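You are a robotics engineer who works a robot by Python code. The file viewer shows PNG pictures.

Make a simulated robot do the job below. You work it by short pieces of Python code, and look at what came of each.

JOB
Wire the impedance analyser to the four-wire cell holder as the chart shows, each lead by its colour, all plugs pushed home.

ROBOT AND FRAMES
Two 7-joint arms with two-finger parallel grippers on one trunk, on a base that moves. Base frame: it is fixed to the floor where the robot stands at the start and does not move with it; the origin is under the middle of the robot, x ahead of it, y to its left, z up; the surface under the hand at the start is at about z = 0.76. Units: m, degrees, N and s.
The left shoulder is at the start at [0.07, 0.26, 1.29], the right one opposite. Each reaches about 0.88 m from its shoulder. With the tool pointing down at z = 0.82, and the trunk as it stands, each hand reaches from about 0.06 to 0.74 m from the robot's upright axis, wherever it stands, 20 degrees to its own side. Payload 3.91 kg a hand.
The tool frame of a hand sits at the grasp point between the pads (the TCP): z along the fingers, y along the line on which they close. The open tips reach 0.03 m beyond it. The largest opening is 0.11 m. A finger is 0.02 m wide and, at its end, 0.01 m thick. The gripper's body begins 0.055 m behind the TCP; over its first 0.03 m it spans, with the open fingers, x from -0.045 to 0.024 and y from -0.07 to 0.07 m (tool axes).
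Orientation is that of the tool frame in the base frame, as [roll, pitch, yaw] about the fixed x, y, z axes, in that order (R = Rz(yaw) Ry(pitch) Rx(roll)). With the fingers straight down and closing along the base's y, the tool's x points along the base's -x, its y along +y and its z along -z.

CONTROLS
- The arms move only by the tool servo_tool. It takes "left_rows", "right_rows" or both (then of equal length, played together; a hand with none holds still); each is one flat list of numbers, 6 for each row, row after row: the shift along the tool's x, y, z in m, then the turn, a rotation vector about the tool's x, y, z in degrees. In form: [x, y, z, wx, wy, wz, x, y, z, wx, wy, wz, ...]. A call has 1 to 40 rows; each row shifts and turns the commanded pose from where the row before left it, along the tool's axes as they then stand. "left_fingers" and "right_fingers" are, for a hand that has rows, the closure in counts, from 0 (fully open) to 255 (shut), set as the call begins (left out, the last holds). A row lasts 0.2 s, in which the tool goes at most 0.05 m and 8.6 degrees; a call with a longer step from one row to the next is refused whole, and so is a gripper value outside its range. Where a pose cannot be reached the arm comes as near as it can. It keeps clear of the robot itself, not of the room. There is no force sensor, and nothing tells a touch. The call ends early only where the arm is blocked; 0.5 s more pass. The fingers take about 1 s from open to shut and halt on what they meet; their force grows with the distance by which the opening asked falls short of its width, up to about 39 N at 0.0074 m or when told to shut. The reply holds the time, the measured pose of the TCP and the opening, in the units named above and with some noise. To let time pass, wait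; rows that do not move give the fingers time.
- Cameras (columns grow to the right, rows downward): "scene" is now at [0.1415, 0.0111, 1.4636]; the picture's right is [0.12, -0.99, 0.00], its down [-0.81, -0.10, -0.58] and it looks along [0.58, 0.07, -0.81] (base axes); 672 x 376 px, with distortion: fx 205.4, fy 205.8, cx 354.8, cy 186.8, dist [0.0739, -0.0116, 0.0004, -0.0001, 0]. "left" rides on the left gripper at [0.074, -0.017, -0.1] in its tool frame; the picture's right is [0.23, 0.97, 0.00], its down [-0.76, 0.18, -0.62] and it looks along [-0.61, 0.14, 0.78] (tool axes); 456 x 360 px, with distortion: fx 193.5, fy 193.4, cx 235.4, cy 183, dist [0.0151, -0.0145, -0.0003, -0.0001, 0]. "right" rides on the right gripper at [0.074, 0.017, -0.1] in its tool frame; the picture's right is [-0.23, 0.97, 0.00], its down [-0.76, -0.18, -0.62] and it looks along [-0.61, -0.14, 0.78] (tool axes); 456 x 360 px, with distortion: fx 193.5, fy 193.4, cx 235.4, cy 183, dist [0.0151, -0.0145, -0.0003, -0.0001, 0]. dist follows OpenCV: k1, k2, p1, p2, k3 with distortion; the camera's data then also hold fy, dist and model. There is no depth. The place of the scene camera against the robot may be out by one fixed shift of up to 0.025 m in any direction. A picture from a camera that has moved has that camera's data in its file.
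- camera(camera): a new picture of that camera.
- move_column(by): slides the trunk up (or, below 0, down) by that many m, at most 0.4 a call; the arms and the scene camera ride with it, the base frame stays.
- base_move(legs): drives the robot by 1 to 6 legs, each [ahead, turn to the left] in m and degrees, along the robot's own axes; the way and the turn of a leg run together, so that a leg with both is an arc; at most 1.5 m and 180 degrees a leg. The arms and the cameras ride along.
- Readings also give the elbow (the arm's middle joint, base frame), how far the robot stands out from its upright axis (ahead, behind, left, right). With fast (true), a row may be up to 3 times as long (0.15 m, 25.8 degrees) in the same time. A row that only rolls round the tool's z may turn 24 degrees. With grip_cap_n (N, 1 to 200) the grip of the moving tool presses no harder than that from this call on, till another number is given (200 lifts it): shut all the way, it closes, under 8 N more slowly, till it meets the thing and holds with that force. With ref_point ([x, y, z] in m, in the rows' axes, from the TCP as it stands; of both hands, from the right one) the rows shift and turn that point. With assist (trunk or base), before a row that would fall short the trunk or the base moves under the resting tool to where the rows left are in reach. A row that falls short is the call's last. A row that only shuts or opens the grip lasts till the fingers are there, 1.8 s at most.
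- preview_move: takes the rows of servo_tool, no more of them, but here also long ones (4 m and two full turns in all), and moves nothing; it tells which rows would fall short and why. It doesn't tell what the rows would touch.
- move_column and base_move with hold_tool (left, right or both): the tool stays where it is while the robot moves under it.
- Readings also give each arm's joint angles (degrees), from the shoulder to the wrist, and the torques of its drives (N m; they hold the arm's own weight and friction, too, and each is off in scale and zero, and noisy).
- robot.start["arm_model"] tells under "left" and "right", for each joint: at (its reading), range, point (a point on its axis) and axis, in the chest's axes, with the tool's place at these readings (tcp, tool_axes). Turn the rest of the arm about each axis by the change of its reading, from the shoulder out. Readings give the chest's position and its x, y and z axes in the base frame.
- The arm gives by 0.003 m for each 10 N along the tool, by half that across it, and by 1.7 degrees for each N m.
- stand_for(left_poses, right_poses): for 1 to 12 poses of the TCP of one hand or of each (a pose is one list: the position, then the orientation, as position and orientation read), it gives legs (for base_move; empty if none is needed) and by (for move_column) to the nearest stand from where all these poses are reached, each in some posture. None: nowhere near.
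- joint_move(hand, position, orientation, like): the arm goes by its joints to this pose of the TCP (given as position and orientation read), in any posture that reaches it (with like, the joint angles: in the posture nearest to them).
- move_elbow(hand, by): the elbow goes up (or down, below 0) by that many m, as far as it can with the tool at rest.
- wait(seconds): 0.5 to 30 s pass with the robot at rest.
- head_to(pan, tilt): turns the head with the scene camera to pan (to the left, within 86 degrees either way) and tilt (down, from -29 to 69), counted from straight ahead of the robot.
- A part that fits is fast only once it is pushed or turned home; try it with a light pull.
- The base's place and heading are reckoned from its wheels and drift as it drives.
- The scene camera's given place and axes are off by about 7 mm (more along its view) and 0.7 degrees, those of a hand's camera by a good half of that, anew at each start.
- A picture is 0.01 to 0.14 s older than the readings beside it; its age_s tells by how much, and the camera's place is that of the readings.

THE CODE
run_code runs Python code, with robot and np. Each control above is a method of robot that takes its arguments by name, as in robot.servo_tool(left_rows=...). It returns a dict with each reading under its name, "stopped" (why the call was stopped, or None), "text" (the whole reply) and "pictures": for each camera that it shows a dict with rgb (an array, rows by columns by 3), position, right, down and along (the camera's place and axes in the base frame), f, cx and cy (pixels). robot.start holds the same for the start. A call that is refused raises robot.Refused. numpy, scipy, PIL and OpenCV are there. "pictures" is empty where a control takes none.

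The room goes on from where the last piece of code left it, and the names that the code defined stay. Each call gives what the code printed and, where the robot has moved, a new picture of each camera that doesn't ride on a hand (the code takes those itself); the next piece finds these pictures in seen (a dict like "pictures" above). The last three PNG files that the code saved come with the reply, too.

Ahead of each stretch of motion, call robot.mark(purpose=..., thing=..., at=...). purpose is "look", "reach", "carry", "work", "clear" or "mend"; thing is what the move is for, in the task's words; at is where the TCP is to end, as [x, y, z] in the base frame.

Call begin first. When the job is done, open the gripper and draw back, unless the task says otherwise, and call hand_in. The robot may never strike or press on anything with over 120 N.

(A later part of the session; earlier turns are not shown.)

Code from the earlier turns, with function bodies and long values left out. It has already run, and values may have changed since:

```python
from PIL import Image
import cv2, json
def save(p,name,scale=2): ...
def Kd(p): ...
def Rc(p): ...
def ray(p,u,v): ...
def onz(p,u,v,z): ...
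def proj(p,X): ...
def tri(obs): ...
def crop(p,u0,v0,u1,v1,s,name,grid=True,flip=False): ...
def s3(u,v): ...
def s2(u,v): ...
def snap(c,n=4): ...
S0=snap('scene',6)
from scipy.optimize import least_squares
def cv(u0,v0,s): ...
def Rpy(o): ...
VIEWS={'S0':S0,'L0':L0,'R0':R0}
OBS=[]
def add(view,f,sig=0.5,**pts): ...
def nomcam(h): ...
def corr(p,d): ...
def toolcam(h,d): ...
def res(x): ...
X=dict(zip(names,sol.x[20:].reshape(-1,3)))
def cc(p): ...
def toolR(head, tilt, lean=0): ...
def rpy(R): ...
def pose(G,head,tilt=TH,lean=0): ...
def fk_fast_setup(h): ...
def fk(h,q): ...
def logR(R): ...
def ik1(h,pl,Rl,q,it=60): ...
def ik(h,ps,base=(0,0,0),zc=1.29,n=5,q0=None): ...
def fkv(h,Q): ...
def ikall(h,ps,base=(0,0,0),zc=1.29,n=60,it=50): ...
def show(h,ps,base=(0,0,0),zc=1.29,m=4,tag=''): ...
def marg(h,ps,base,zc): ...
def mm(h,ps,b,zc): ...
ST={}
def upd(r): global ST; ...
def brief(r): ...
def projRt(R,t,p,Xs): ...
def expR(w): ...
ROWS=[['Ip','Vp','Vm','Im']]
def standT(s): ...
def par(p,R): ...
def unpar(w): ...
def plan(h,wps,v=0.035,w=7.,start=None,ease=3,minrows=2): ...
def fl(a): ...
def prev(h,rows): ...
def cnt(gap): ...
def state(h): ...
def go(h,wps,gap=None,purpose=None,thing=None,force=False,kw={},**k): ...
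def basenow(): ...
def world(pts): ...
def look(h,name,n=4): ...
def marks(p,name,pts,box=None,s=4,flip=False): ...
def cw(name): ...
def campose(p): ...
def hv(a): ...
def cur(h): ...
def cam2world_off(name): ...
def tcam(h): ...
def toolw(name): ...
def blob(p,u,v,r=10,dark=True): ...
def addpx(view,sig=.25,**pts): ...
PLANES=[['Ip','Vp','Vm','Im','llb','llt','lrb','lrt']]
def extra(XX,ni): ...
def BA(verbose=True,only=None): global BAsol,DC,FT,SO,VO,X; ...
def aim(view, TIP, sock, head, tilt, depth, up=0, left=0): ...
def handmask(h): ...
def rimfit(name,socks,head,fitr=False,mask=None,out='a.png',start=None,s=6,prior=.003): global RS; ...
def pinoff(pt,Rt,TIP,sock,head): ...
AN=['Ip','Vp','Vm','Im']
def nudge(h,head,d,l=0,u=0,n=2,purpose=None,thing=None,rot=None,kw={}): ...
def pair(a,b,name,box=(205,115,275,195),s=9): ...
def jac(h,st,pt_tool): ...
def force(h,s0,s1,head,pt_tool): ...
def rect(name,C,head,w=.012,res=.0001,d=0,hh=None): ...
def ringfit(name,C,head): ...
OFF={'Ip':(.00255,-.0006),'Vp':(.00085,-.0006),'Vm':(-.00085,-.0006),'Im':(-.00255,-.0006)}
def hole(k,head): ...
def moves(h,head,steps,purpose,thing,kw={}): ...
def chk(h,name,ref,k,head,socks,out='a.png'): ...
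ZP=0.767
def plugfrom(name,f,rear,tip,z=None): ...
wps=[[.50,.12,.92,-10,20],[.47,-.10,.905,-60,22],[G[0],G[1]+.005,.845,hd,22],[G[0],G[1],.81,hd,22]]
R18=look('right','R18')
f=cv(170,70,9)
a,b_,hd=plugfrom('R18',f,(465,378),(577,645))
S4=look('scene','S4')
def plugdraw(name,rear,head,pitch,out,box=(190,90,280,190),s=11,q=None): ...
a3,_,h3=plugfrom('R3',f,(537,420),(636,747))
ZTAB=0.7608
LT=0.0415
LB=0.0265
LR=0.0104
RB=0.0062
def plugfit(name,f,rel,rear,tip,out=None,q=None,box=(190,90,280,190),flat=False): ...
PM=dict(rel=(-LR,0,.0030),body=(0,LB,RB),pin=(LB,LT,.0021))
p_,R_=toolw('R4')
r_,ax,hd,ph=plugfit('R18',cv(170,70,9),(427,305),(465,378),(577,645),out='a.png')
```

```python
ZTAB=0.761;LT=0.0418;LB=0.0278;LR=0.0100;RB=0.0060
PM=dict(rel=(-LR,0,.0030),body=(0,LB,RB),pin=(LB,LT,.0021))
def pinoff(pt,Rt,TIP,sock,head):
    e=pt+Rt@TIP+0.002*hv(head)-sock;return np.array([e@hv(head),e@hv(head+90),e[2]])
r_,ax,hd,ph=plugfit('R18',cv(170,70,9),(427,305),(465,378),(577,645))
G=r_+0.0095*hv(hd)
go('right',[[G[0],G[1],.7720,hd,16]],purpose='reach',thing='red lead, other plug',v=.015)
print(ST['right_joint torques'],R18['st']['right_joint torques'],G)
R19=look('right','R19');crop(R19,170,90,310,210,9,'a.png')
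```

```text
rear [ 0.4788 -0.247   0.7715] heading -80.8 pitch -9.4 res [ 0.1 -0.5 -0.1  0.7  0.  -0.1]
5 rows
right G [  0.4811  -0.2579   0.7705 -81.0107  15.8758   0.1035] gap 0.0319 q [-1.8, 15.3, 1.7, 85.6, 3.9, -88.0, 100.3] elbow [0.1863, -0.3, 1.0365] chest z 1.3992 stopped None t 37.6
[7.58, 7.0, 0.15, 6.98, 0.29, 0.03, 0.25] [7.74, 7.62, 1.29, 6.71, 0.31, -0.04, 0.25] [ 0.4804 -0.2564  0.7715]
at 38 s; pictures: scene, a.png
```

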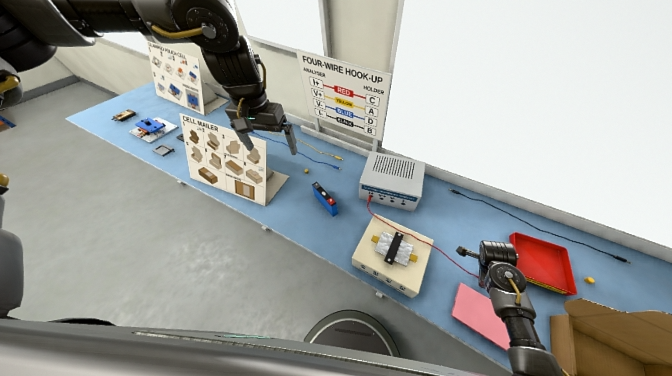

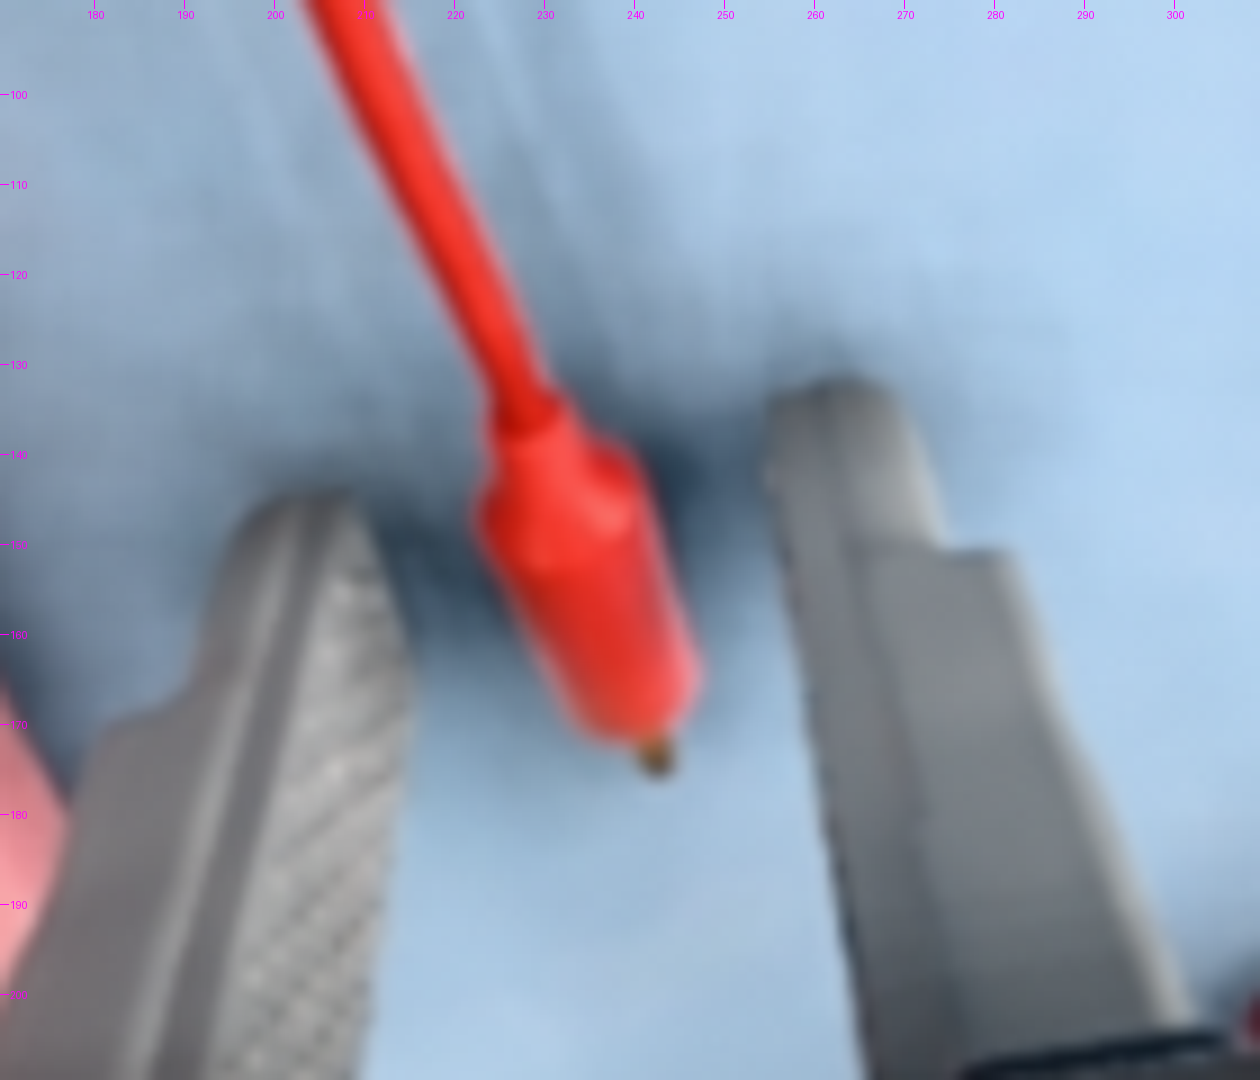

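```python
r_,ax,hd,ph=plugfit('R19',cv(170,90,9),(530,411),(560,497),(656,758),out='b.png')
def inhand(name,r_,ax):
    p_,R_=toolw(name);T=R_.T@(r_+LT*ax-p_);Rr=R_.T@(r_-p_);a=R_.T@ax;th=np.degrees(np.arctan2(a[2],-a[0]));print('TIP',T,'REAR',Rr,'level tilt',th.round(1));return T,Rr,th
TIP,REAR,THL=inhand('R19',r_,ax)
def grip(h,thing):
    robot.mark(purpose='reach',thing=thing,at=fl(cur(h)[0]));upd(robot.servo_tool(**{h+'_rows':[0]*6,h+'_fingers':255}));state(h)
grip('right','red lead, other plug')
R20=look('right','R20');pair(R19,R20,'a.png')
```

```text
rear [ 0.4802 -0.2484  0.7716] heading -81.5 pitch -9.8 res [-0.1 -0.   0.1  0.  -0.  -0. ]
TIP [-0.0288  0.0002  0.0384] REAR [0.0089 0.0006 0.0203] level tilt 25.6
right G [  0.4813  -0.2579   0.7701 -81.0169  15.8846   0.0872] gap 0.0109 q [-1.8, 15.3, 1.6, 85.5, 3.9, -87.9, 100.3] elbow [0.1863, -0.3, 1.0365] chest z 1.3992 stopped None t 38.4
at 38 s; pictures: scene, b.png, a.png
```

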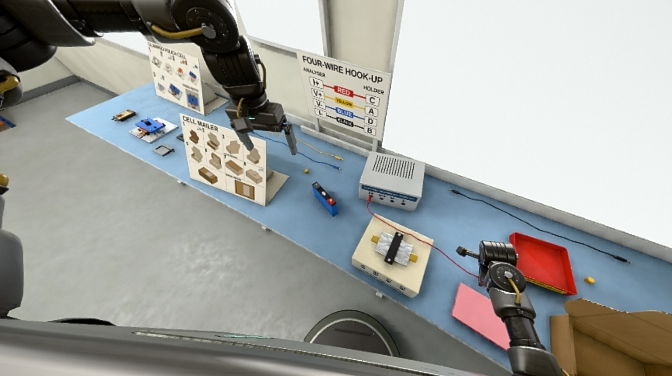

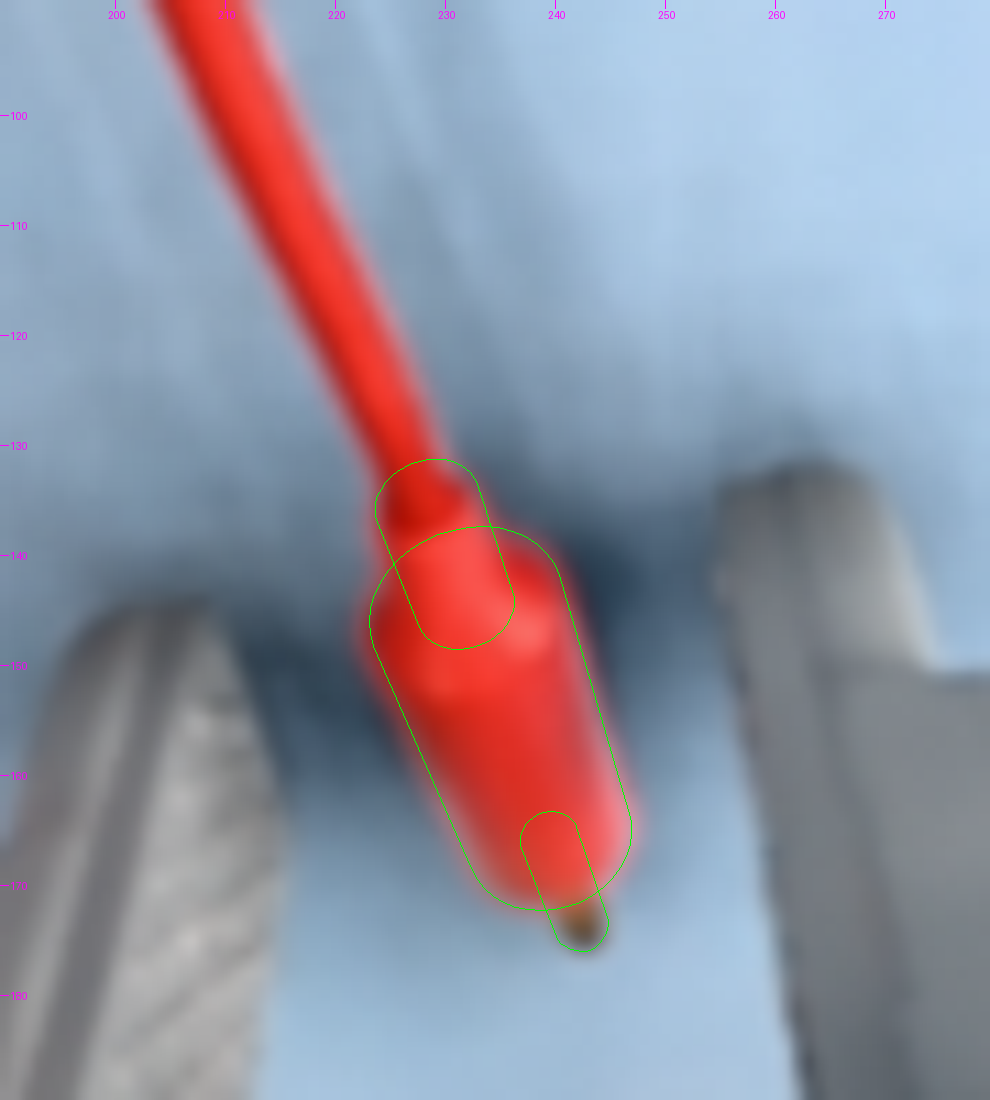

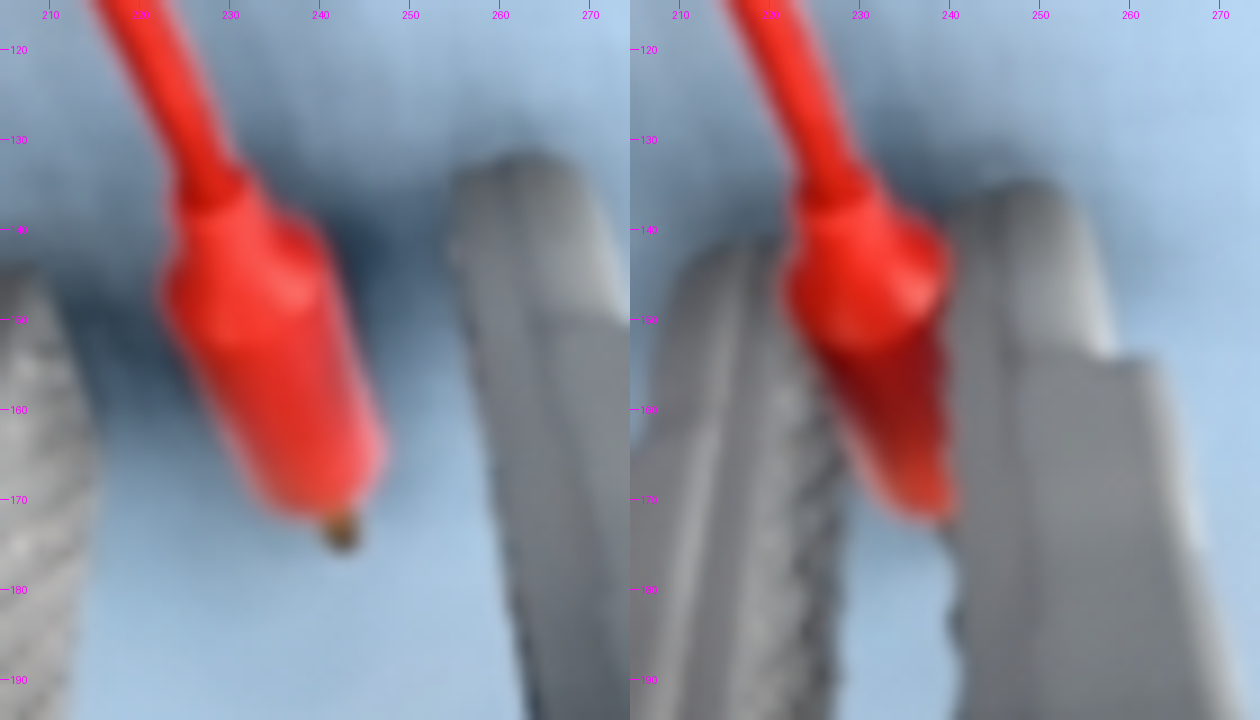

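```python
TIP=np.array([-0.0288,-0.0004,0.0384]);THL=25.6
d=X['hfl']-X['hfr'];HH=np.degrees(np.arctan2(-d[0],d[1]));HC=(X['hfl']+X['hfr'])/2;print(HH,HC,np.linalg.norm(d))
C0=HC-0.025*hv(HH+90);Gh=C0-0.056*hv(HH);print(C0,Gh)
wps=[[.472,-.245,.83,-80,19],[.41,-.175,.895,-57,24],[.31,-.085,.905,-24,25.6],[.245,-.015,.895,-3,25.6],[Gh[0],Gh[1],.878,HH,25.6]]
rows,Q=plan('right',wps+[[Gh[0]+.015,Gh[1],.80,HH,25.6],[Gh[0]+.045,Gh[1],.80,HH,25.6]],v=.03,w=6);t=prev('right',rows);print(len(rows),t)
if 'every' in t:
    go('right',wps,purpose='carry',thing='red lead, plug to holder C',v=.028,w=6)
    R21=look('right','R21');marks(R21,'a.png',{k:X[k] for k in ['hfl','hfr','hfr0','scf','scb']},(0,0,456,260),3);pair(R20,R21,'b.png')
```

```text
4.636959161488084 [0.2829 0.0498 0.8442] 0.23711207745189605
[0.285  0.0249 0.8442] [0.2292 0.0204 0.8442]
23 every row is in reach
20 rows
right G [ 0.2283  0.0214  0.8771  4.6756 25.8423 -0.0287] gap 0.0109 q [7.0, 17.3, -67.7, 118.8, -42.0, -109.3, 128.6] elbow [0.2101, -0.2711, 1.034] chest z 1.3997 stopped None t 42.8
at 43 s; pictures: scene, a.png, b.png
```

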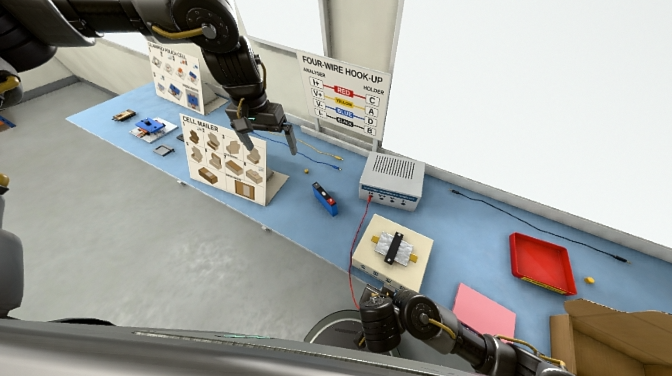

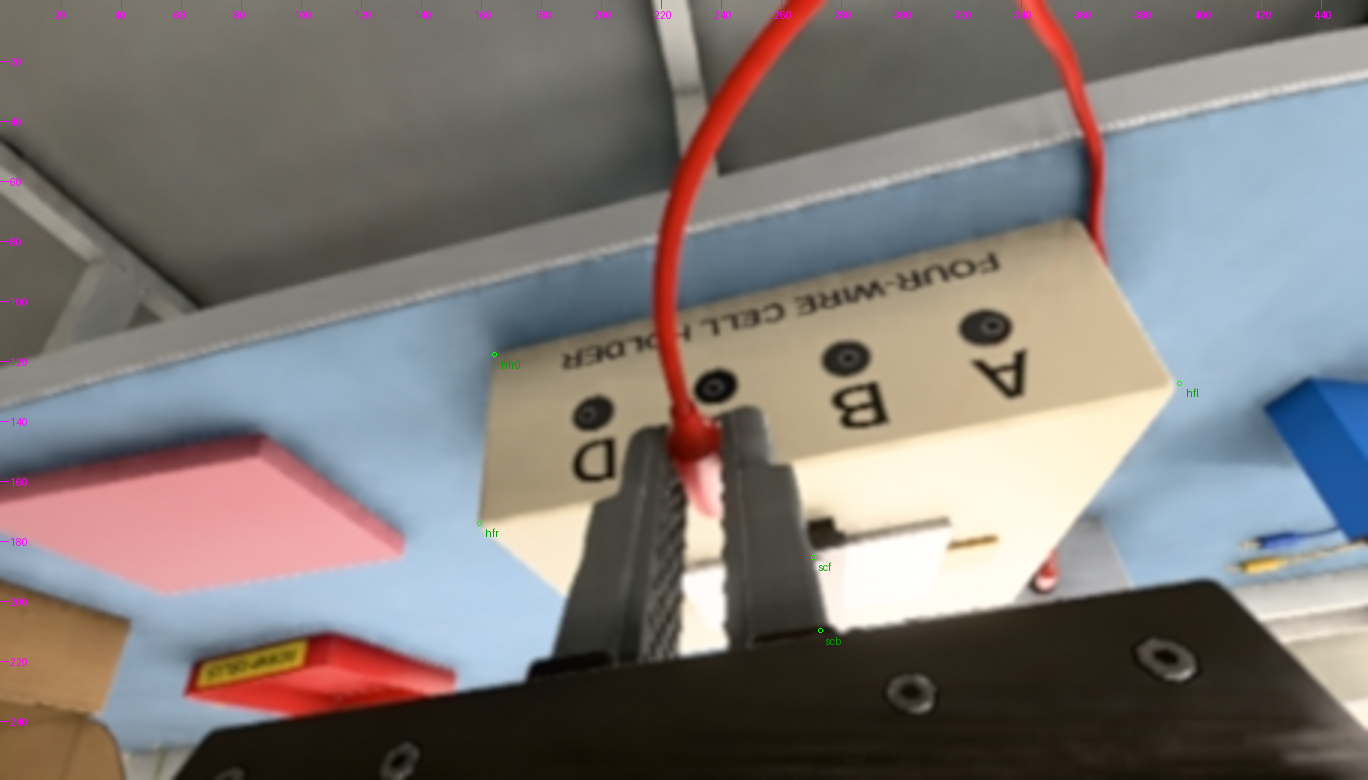

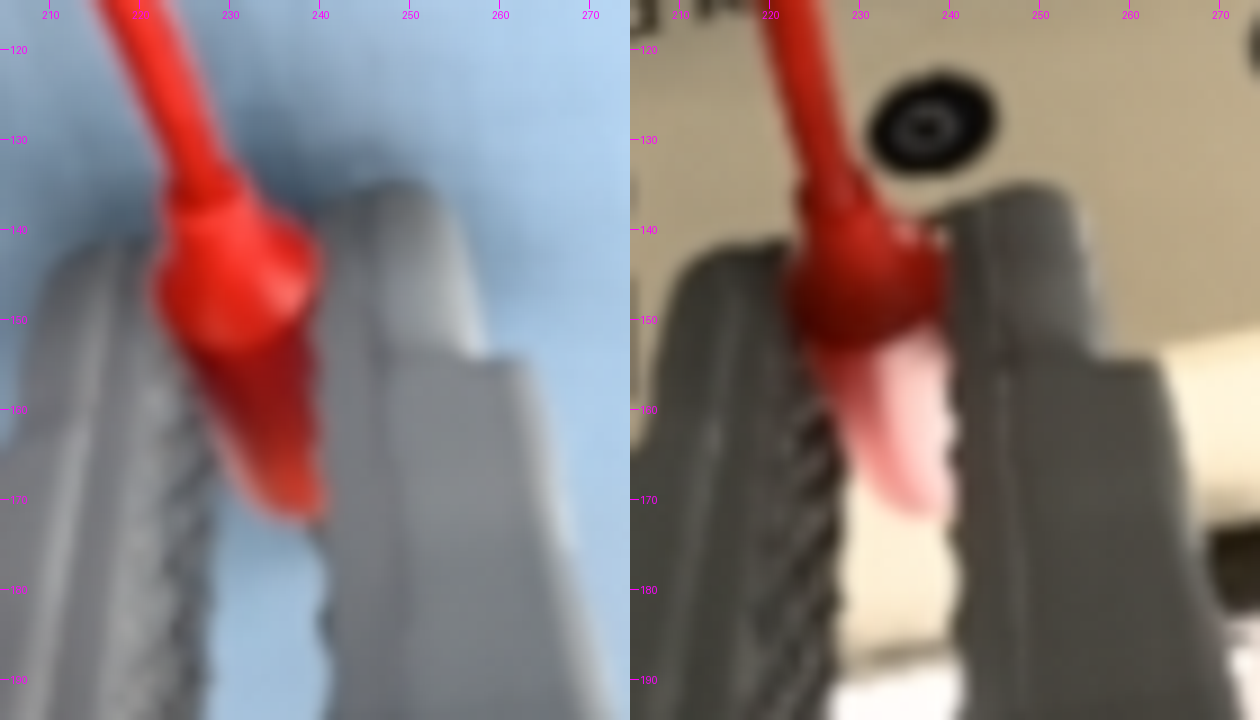

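```python
HS=['A','B','C','D'];g0=dict(A=(328,108.7),B=(281.5,118.7),C=(238,128),D=(197,137))
for k in HS:
    uv,ar=blob(R21,*g0[k],r=11 if k in'AB' else 9);print(k,uv,ar);addpx('R21',.25,**{k:uv})
crop(R21,150,60,410,200,5,'a.png')
```

```text
A [328.0289 108.8661] 164.625
B [281.5343 119.1009] 148.375
C [238.0767 128.5275] 127.6875
D [197.3304 137.4189] 119.6875
at 43 s; pictures: a.png
```

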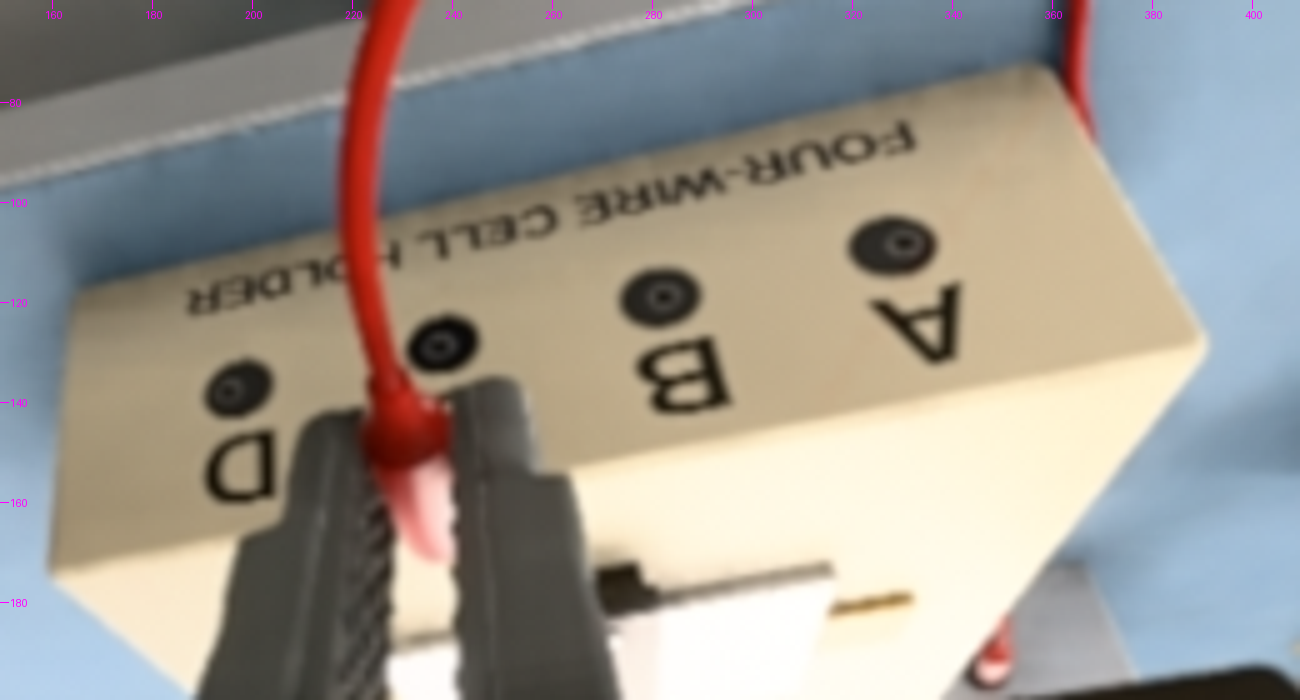

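```python
add('R21',cv(150,60,5),1.0,hfl=(1210,340),hfr=(47,574),hfr0=(78,293))
q=cw('R21')
def onplane(q,uv,P0,head):
    o,w=ray(q,*uv);n=hv(head);return o+w*((P0-o)@n)/(w@n)
for k in HS:
    uv=[o[2] for o in OBS if o[0]=='R21' and o[1]==k][0];X[k]=onplane(q,uv,HC,HH);print(k,X[k])
ROWS.append(HS);PLANES.append(HS+['hfl','hfr','hfr0'])
BA()
for k in HS+['hfl','hfr','hfr0']+AN:print(k,X[k])
d=X['A']-X['D'];HH=np.degrees(np.arctan2(-d[0],d[1]));print(HH,np.linalg.norm(d)/3,np.linalg.norm(X['Ip']-X['Im'])/3)
pt,Rt=rimfit('R21',HS,HH,fitr=True,out='b.png')
for k in HS:print(k,(ringfit('R21',X[k],HH)*1e3).round(2))
Image.fromarray(np.concatenate([np.clip((rect('R21',X[k],HH)[0]-5)*3,0,255) for k in HS],1).astype(np.uint8)).save('a.png')
```

```text
A [0.2771 0.1216 0.8058]
B [0.281  0.0734 0.8056]
C [0.285  0.025  0.8052]
D [ 0.2889 -0.0235  0.8049]
rms 0.46 bad [] 
DC {'scene': array([ 0.0169, -0.0035, -0.0006,  0.0066,  0.0074, -0.0065]), 'left': array([-0.0012,  0.004 , -0.    , -0.007 , -0.009 , -0.0006]), 'right': array([ 0.0018,  0.0028,  0.0073, -0.002 , -0.0041, -0.0023])} FT [0.0097 0.0279] 
SO [[0.0, -0.0004, -0.0019], [-0.0, 0.0, 0.0]]
A [0.2773 0.1219 0.8054]
B [0.2811 0.0735 0.8054]
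C [0.2849 0.025  0.8054]
D [ 0.2886 -0.0234  0.8054]
hfl [0.2737 0.1677 0.8443]
hfr [ 0.2923 -0.0685  0.8445]
hfr0 [ 0.292  -0.0676  0.7626]
Ip [0.5597 0.2463 0.8062]
Vp [0.5727 0.1998 0.8062]
Vm [0.5857 0.1532 0.8062]
Im [0.5987 0.1066 0.8062]
4.453843705784156 0.048583214054838474 0.04833582232930569
rim pts {'A': 40, 'B': 40, 'C': 13, 'D': 40} rms px 0.09 shift mm [ 0.2  0.1 -0. ] rot [-0.04  0.    0.02] r 0.00837
A [ 2.44 -0.12  2.91]
B [0.95 0.15 2.89]
C [-0.61  0.23  2.71]
D [-2.45 -0.03  2.67]
at 43 s; pictures: b.png, a.png
```

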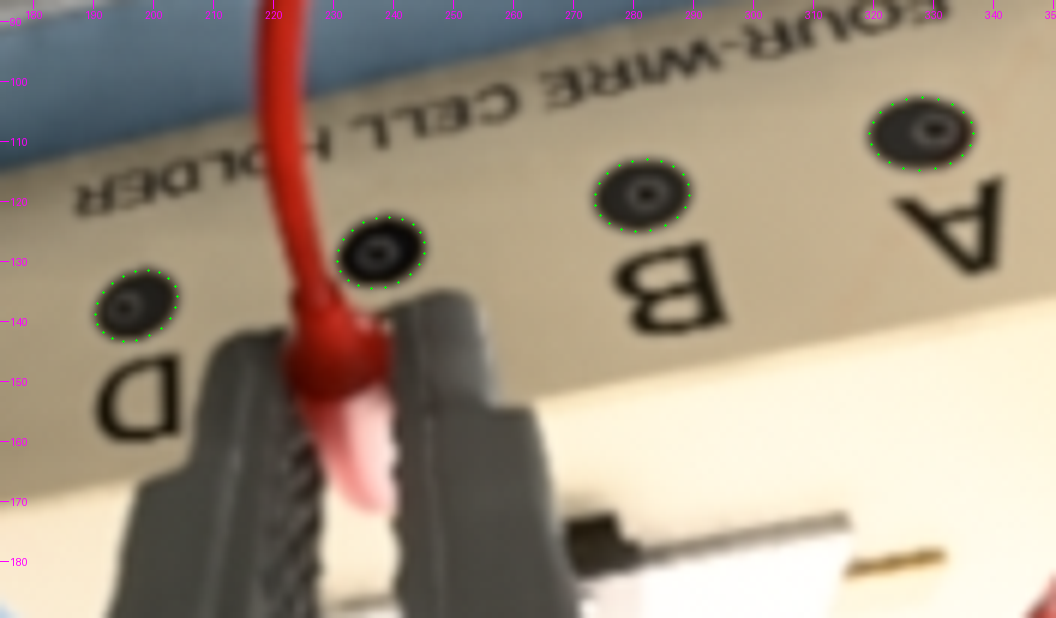

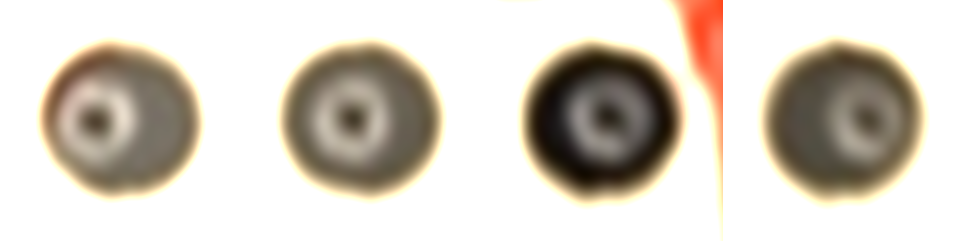

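```python
OFF.update(A=(.00245,0),B=(.0008,0),C=(-.0008,0),D=(-.00245,0))
def setrow(row,head,sp=.04836):
    m=np.mean([X[k] for k in row],0)
    for i,k in enumerate(row):X[k]=m+hv(head+90)*sp*(1.5-i)
setrow(HS,HH);d=X['Ip']-X['Im'];HA=np.degrees(np.arctan2(-d[0],d[1]));setrow(AN,HA)
r_,ax,hd,ph=plugfit('R19',cv(170,90,9),(530,411),(560,497),(656,758));TIP,REAR,THL=inhand('R19',r_,ax);TIP[1]=-.0004
pt,Rt=rimfit('R21',HS,HH)
def aim(TIP,sock,head,tilt,depth,up=0,left=0,lean=0):
    R=toolR(head,tilt,lean);T=np.array(sock)+hv(head)*(depth-0.002)+np.array([0,0,up])+hv(head+90)*left
    return par(T-R@TIP,R)
w1=aim(TIP,hole('C',HH),HH,THL,-0.004);print(w1,par(pt,Rt))
mid=w1.copy();mid[:3]+=-0.010*hv(HH)+np.array([0,0,.014])
go('right',[mid,w1],purpose='carry',thing='red lead, plug to holder C',v=0.02,start=par(pt,Rt))
e=chk('right','R22',None,'C',HH,HS)
crop(VIEWS['R22'],0,0,456,260,3,'b.png')
```

```text
rear [ 0.4802 -0.2486  0.7716] heading -81.5 pitch -9.7 res [-0.1 -0.   0.1  0.  -0.  -0. ]
TIP [-0.029   0.0002  0.0385] REAR [0.0087 0.0006 0.0204] level tilt 25.5
rim pts {'A': 40, 'B': 40, 'C': 13, 'D': 40} rms px 0.09 shift mm [ 1.   0.2 -0.7] rot [-0.04  0.01  0.02] r 0.00834
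[ 0.2466  0.0218  0.806   4.4538 25.5443  0.    ] [ 0.2292  0.0216  0.8764  4.7212 25.8298 -0.0866]
6 rows
right G [ 0.2454  0.0207  0.8079  4.7558 25.3028 -0.0087] gap 0.0109 q [18.3, 18.7, -81.3, 104.9, -46.0, -95.5, 146.5] elbow [0.2713, -0.2514, 1.0533] chest z 1.3997 stopped None t 44.5
rim pts {'A': 40, 'B': 40, 'C': 7, 'D': 19} rms px 0.07 shift mm [ 1.8  0.6 -1.3] rot [0.02 0.01 0.  ] r 0.00845
depth,left,up [-0.0034 -0.0003  0.0005]
at 45 s; pictures: scene, a.png, b.png
```

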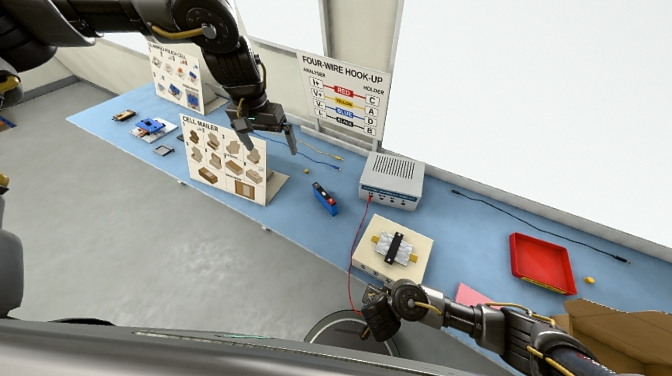

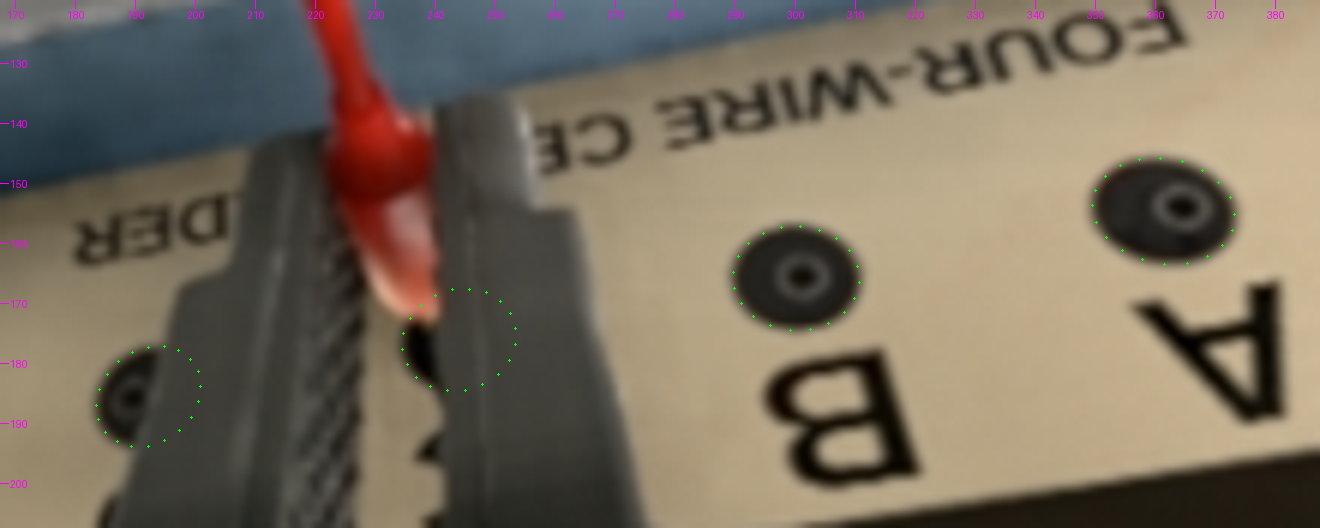

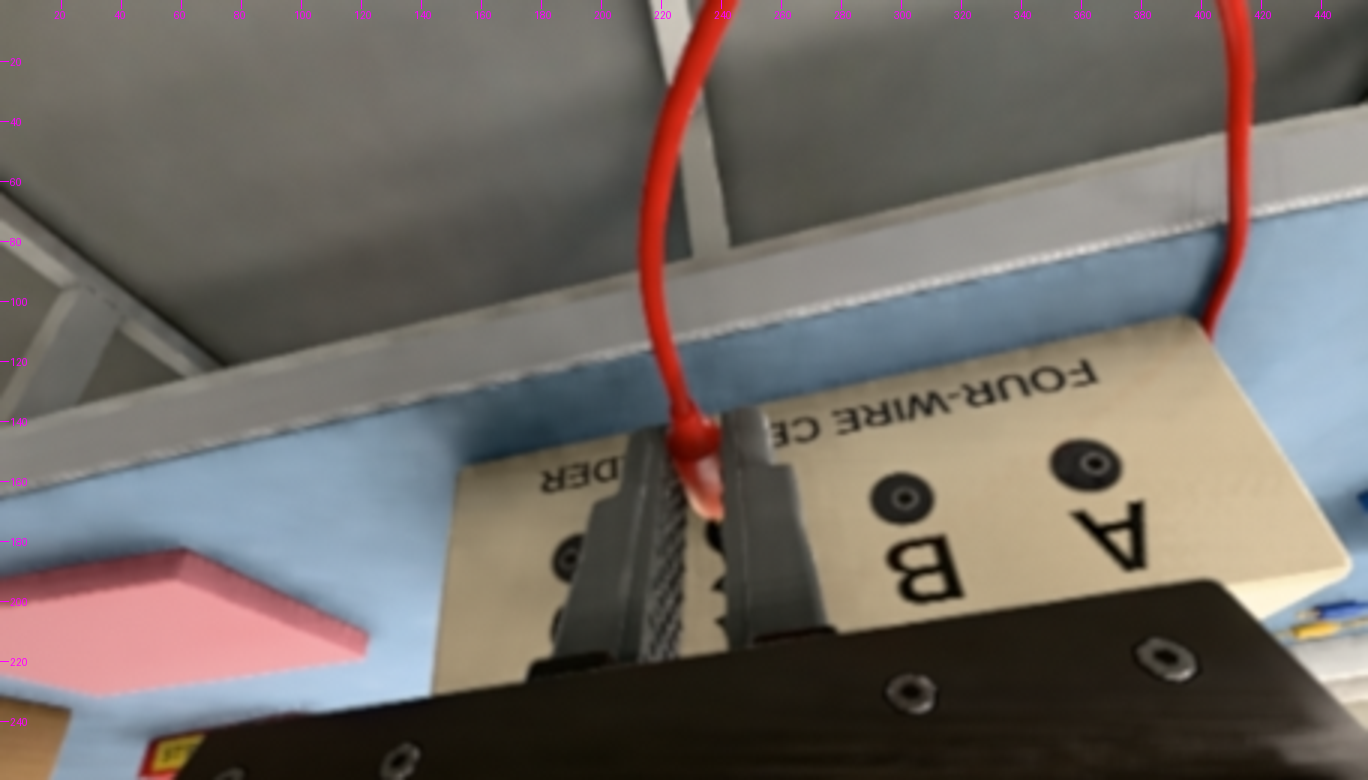

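```python
def feed(h,e,k,head,socks,ref,name,thing):
    moves(h,head,[(.002,-e[1],-e[2])]+[((-e[0]+.006)/3,0,0)]*3,'work',thing)
    return chk(h,name,ref,k,head,socks)
e=feed('right',e,'C',HH,HS,'R22','R23','red lead, plug into holder C')
if e[0]>.0045:
    moves('right',HH,[(.004,0,0)]*3+[(.0025,0,0)]*2,'work','red lead, push plug home in holder C')
    e=chk('right','R24','R22','C',HH,HS);pair(VIEWS['R22'],VIEWS['R24'],'b.png')
```

```text
right G [ 0.2545  0.0224  0.8063  4.9694 25.0898  0.123 ] gap 0.0109 q [18.8, 19.1, -80.3, 104.6, -46.1, -94.3, 145.3] elbow [0.2778, -0.2505, 1.0536] chest z 1.4 stopped None t 45.7
torques [8.91, 0.62, 2.57, 5.93, 0.22, -0.96, 0.21]
rim pts {'A': 40, 'B': 40, 'C': 5, 'D': 26} rms px 0.08 shift mm [ 1.5  0.1 -0. ] rot [-0.07 -0.    0.03] r 0.00847
depth,left,up [0.0054 0.0003 0.0001]
hand pushes with (fwd,left,up) N [ 3.6 -0.3  1.2] resid [-0.08  1.04  0.47  0.28 -0.03  0.05 -0.01]
right G [ 0.2648  0.0227  0.8082  4.8392 24.7423  0.0001] gap 0.0109 q [18.7, 19.6, -77.8, 104.1, -46.2, -92.8, 143.1] elbow [0.274, -0.2551, 1.0546] chest z 1.3989 stopped None t 47.0
torques [16.79, 3.32, 6.43, 4.12, 0.77, -2.58, 0.17]
rim pts {'A': 40, 'B': 40, 'C': 0, 'D': 39} rms px 0.08 shift mm [ 2.1  0.7 -1.8] rot [-0.08  0.    0.06] r 0.00849
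depth,left,up [ 0.0164  0.0003 -0.0001]
hand pushes with (fwd,left,up) N [16.9  1.7 -0.7] resid [0.46 1.05 0.07 0.27 0.   0.05 0.01]
at 47 s; pictures: scene, a.png, b.png
```

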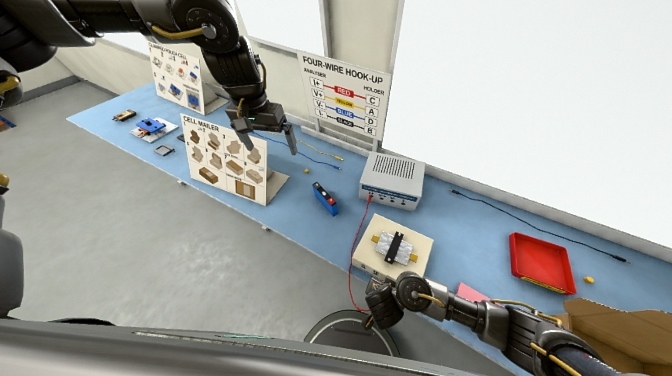

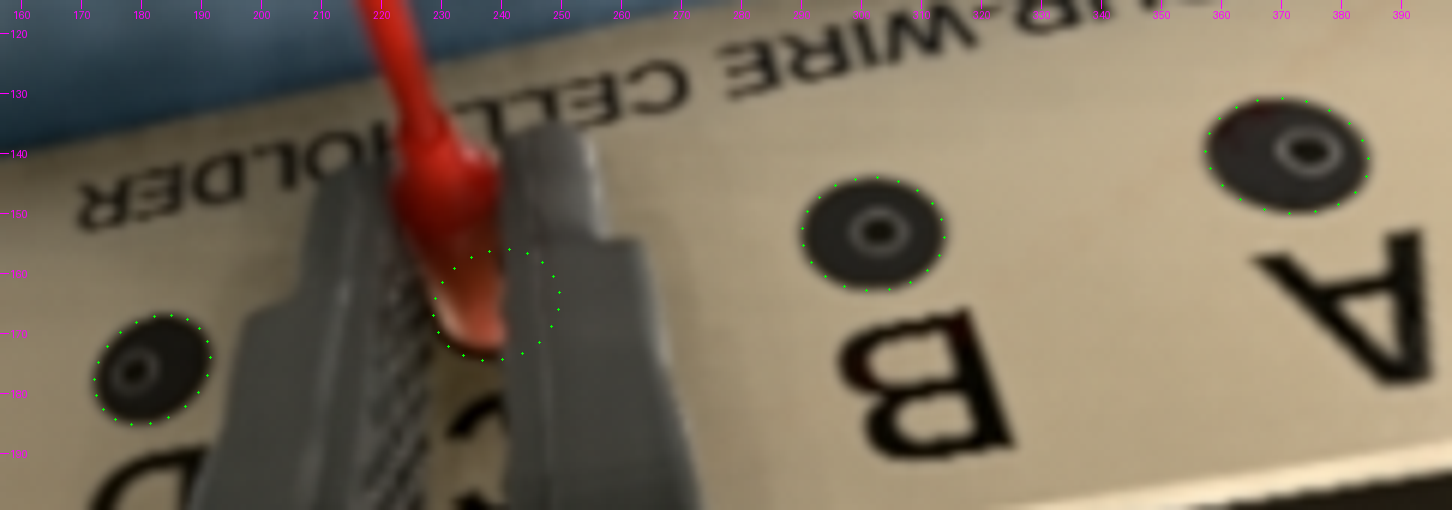

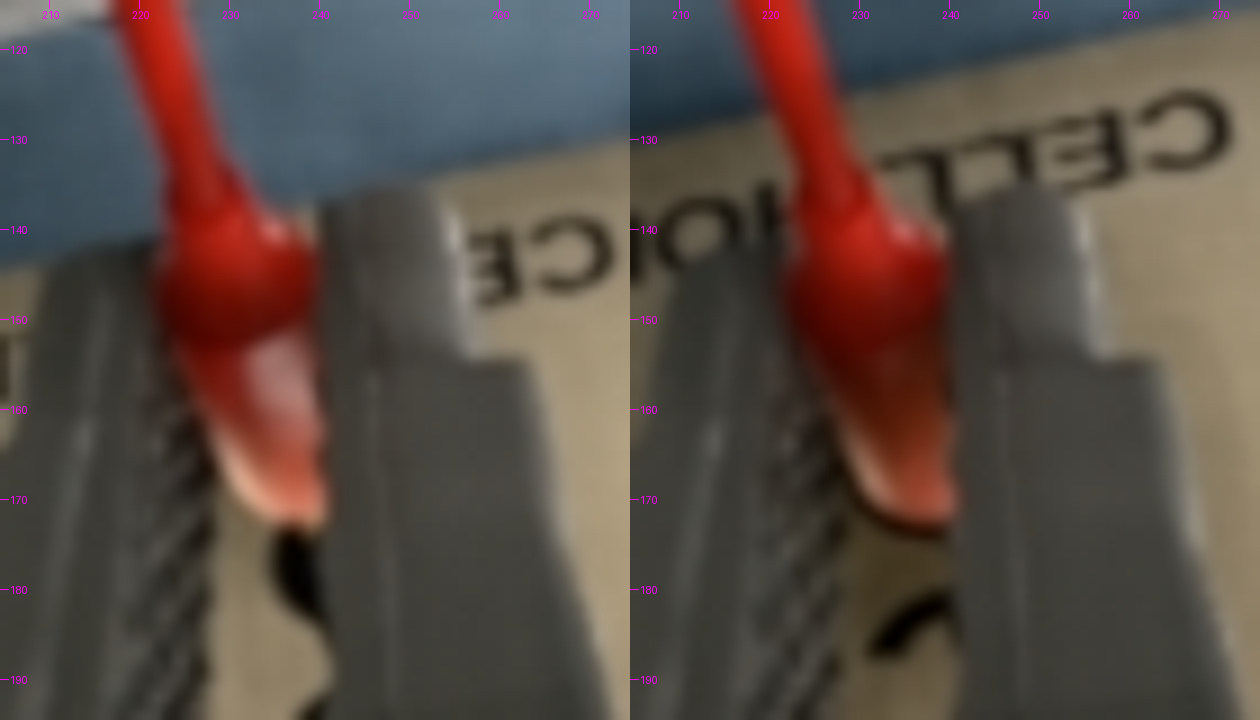

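```python
def pull(h,k,head,socks,ref,name,thing,d=.0102):
    moves(h,head,[(-d/3,0,0)]*3,'work',thing);return chk(h,name,ref,k,head,socks)
def release(h,thing,gap=.030):
    robot.mark(purpose='clear',thing=thing,at=fl(cur(h)[0]));upd(robot.servo_tool(**{h+'_rows':[0]*6,h+'_fingers':cnt(gap)}));state(h)
e=pull('right','C',HH,HS,'R22','R25','red lead, light pull on plug in holder C')
if e[0]>.0157:
    release('right','red lead, plug in holder C')
    R26=look('right','R26');crop(R26,0,0,456,260,3,'b.png')
    S5=look('scene','S5');save(S5,'c.png',3)
```

```text
right G [ 0.2655  0.0226  0.8065  4.7051 25.4802 -0.0326] gap 0.0109 q [19.5, 19.4, -80.0, 104.2, -45.6, -93.7, 144.7] elbow [0.2822, -0.2511, 1.0552] chest z 1.3994 stopped None t 48.0
torques [5.75, -0.03, 0.61, 6.66, 0.09, -0.62, 0.22]
rim pts {'A': 40, 'B': 40, 'C': 0, 'D': 38} rms px 0.07 shift mm [ 1.4  0.8 -0.5] rot [-0.05  0.    0.05] r 0.00849
depth,left,up [0.0164 0.0002 0.    ]
hand pushes with (fwd,left,up) N [-1.9 -2.5  3.4] resid [-0.29  0.88  0.16  0.21  0.03  0.02 -0.06]
right G [ 0.2633  0.0217  0.8065  4.7786 25.5461  0.0267] gap 0.0299 q [19.5, 19.5, -80.2, 104.3, -45.6, -93.8, 144.9] elbow [0.2809, -0.2527, 1.0567] chest z 1.4 stopped None t 48.5
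at 49 s; pictures: scene, a.png, b.png
```

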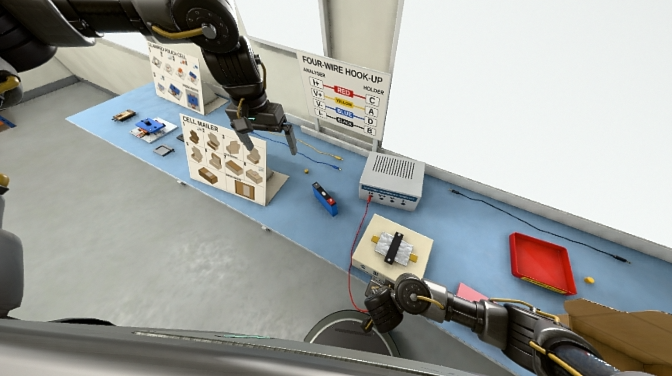

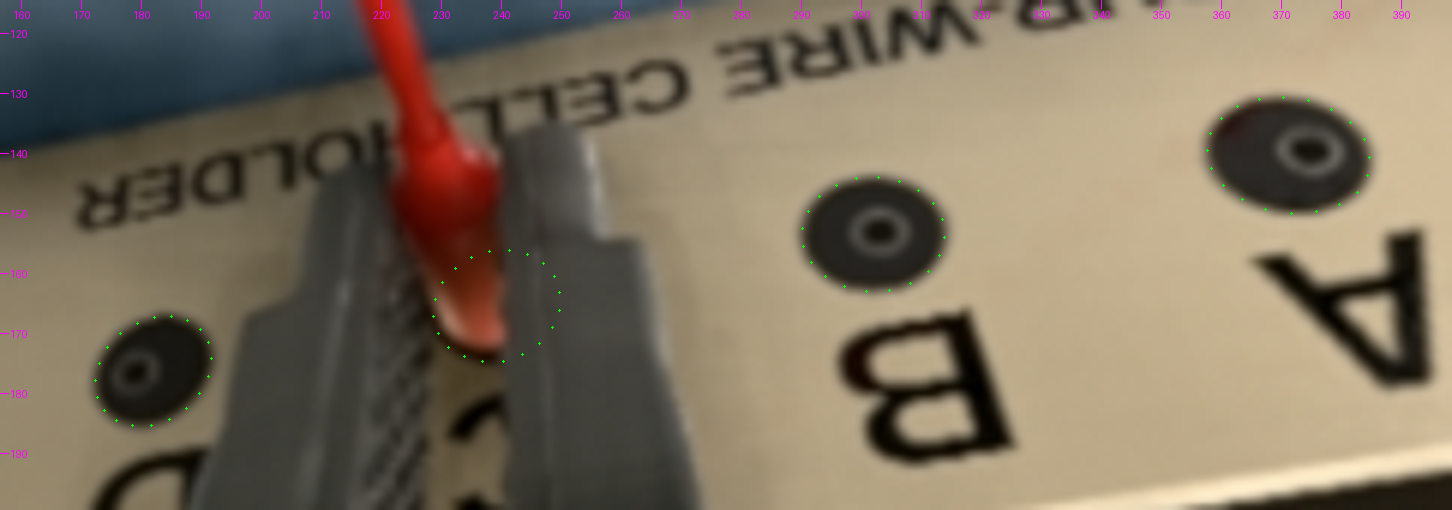

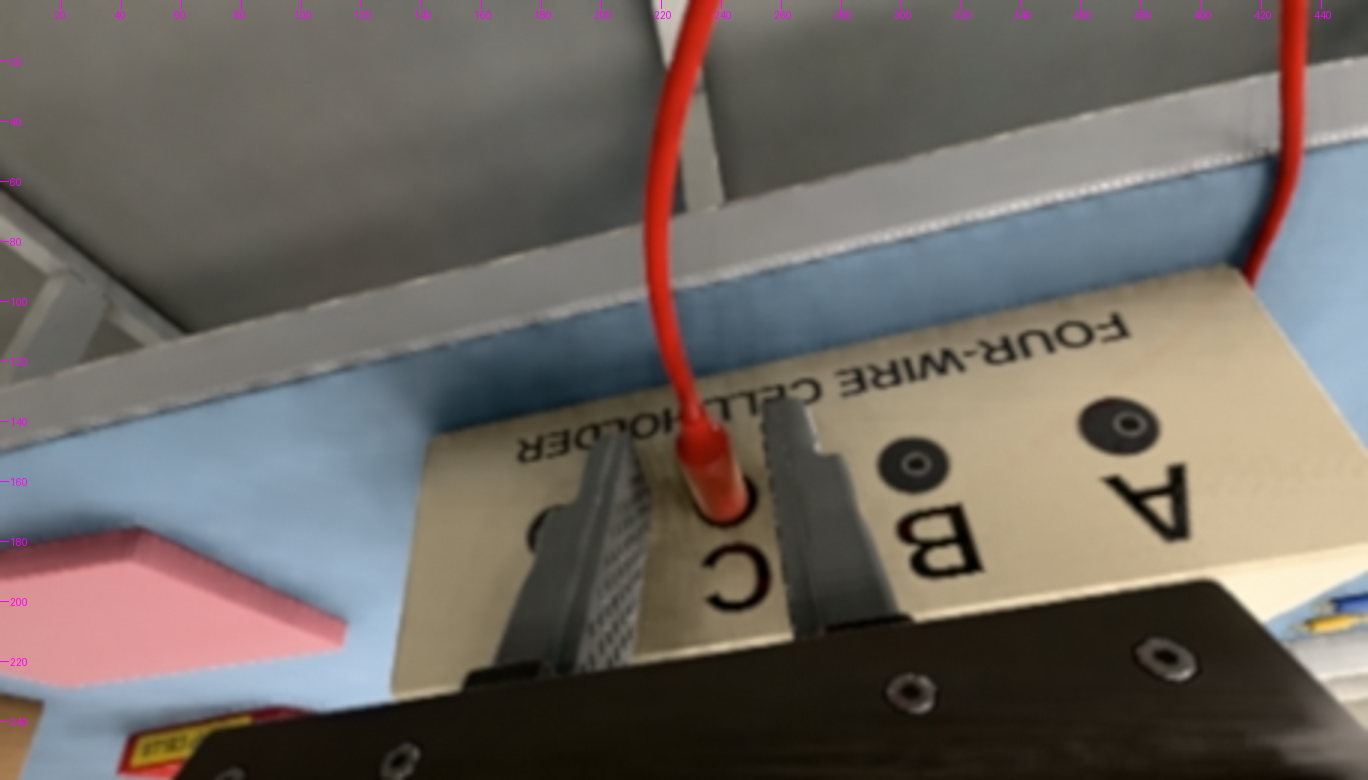

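```python
crop(S5,240,190,440,370,6,'a.png')
crop(S5,280,0,440,170,7,'b.png')
crop(S0,230,0,330,160,7,'c.png')
```

```text
at 49 s; pictures: a.png, b.png, c.png
```

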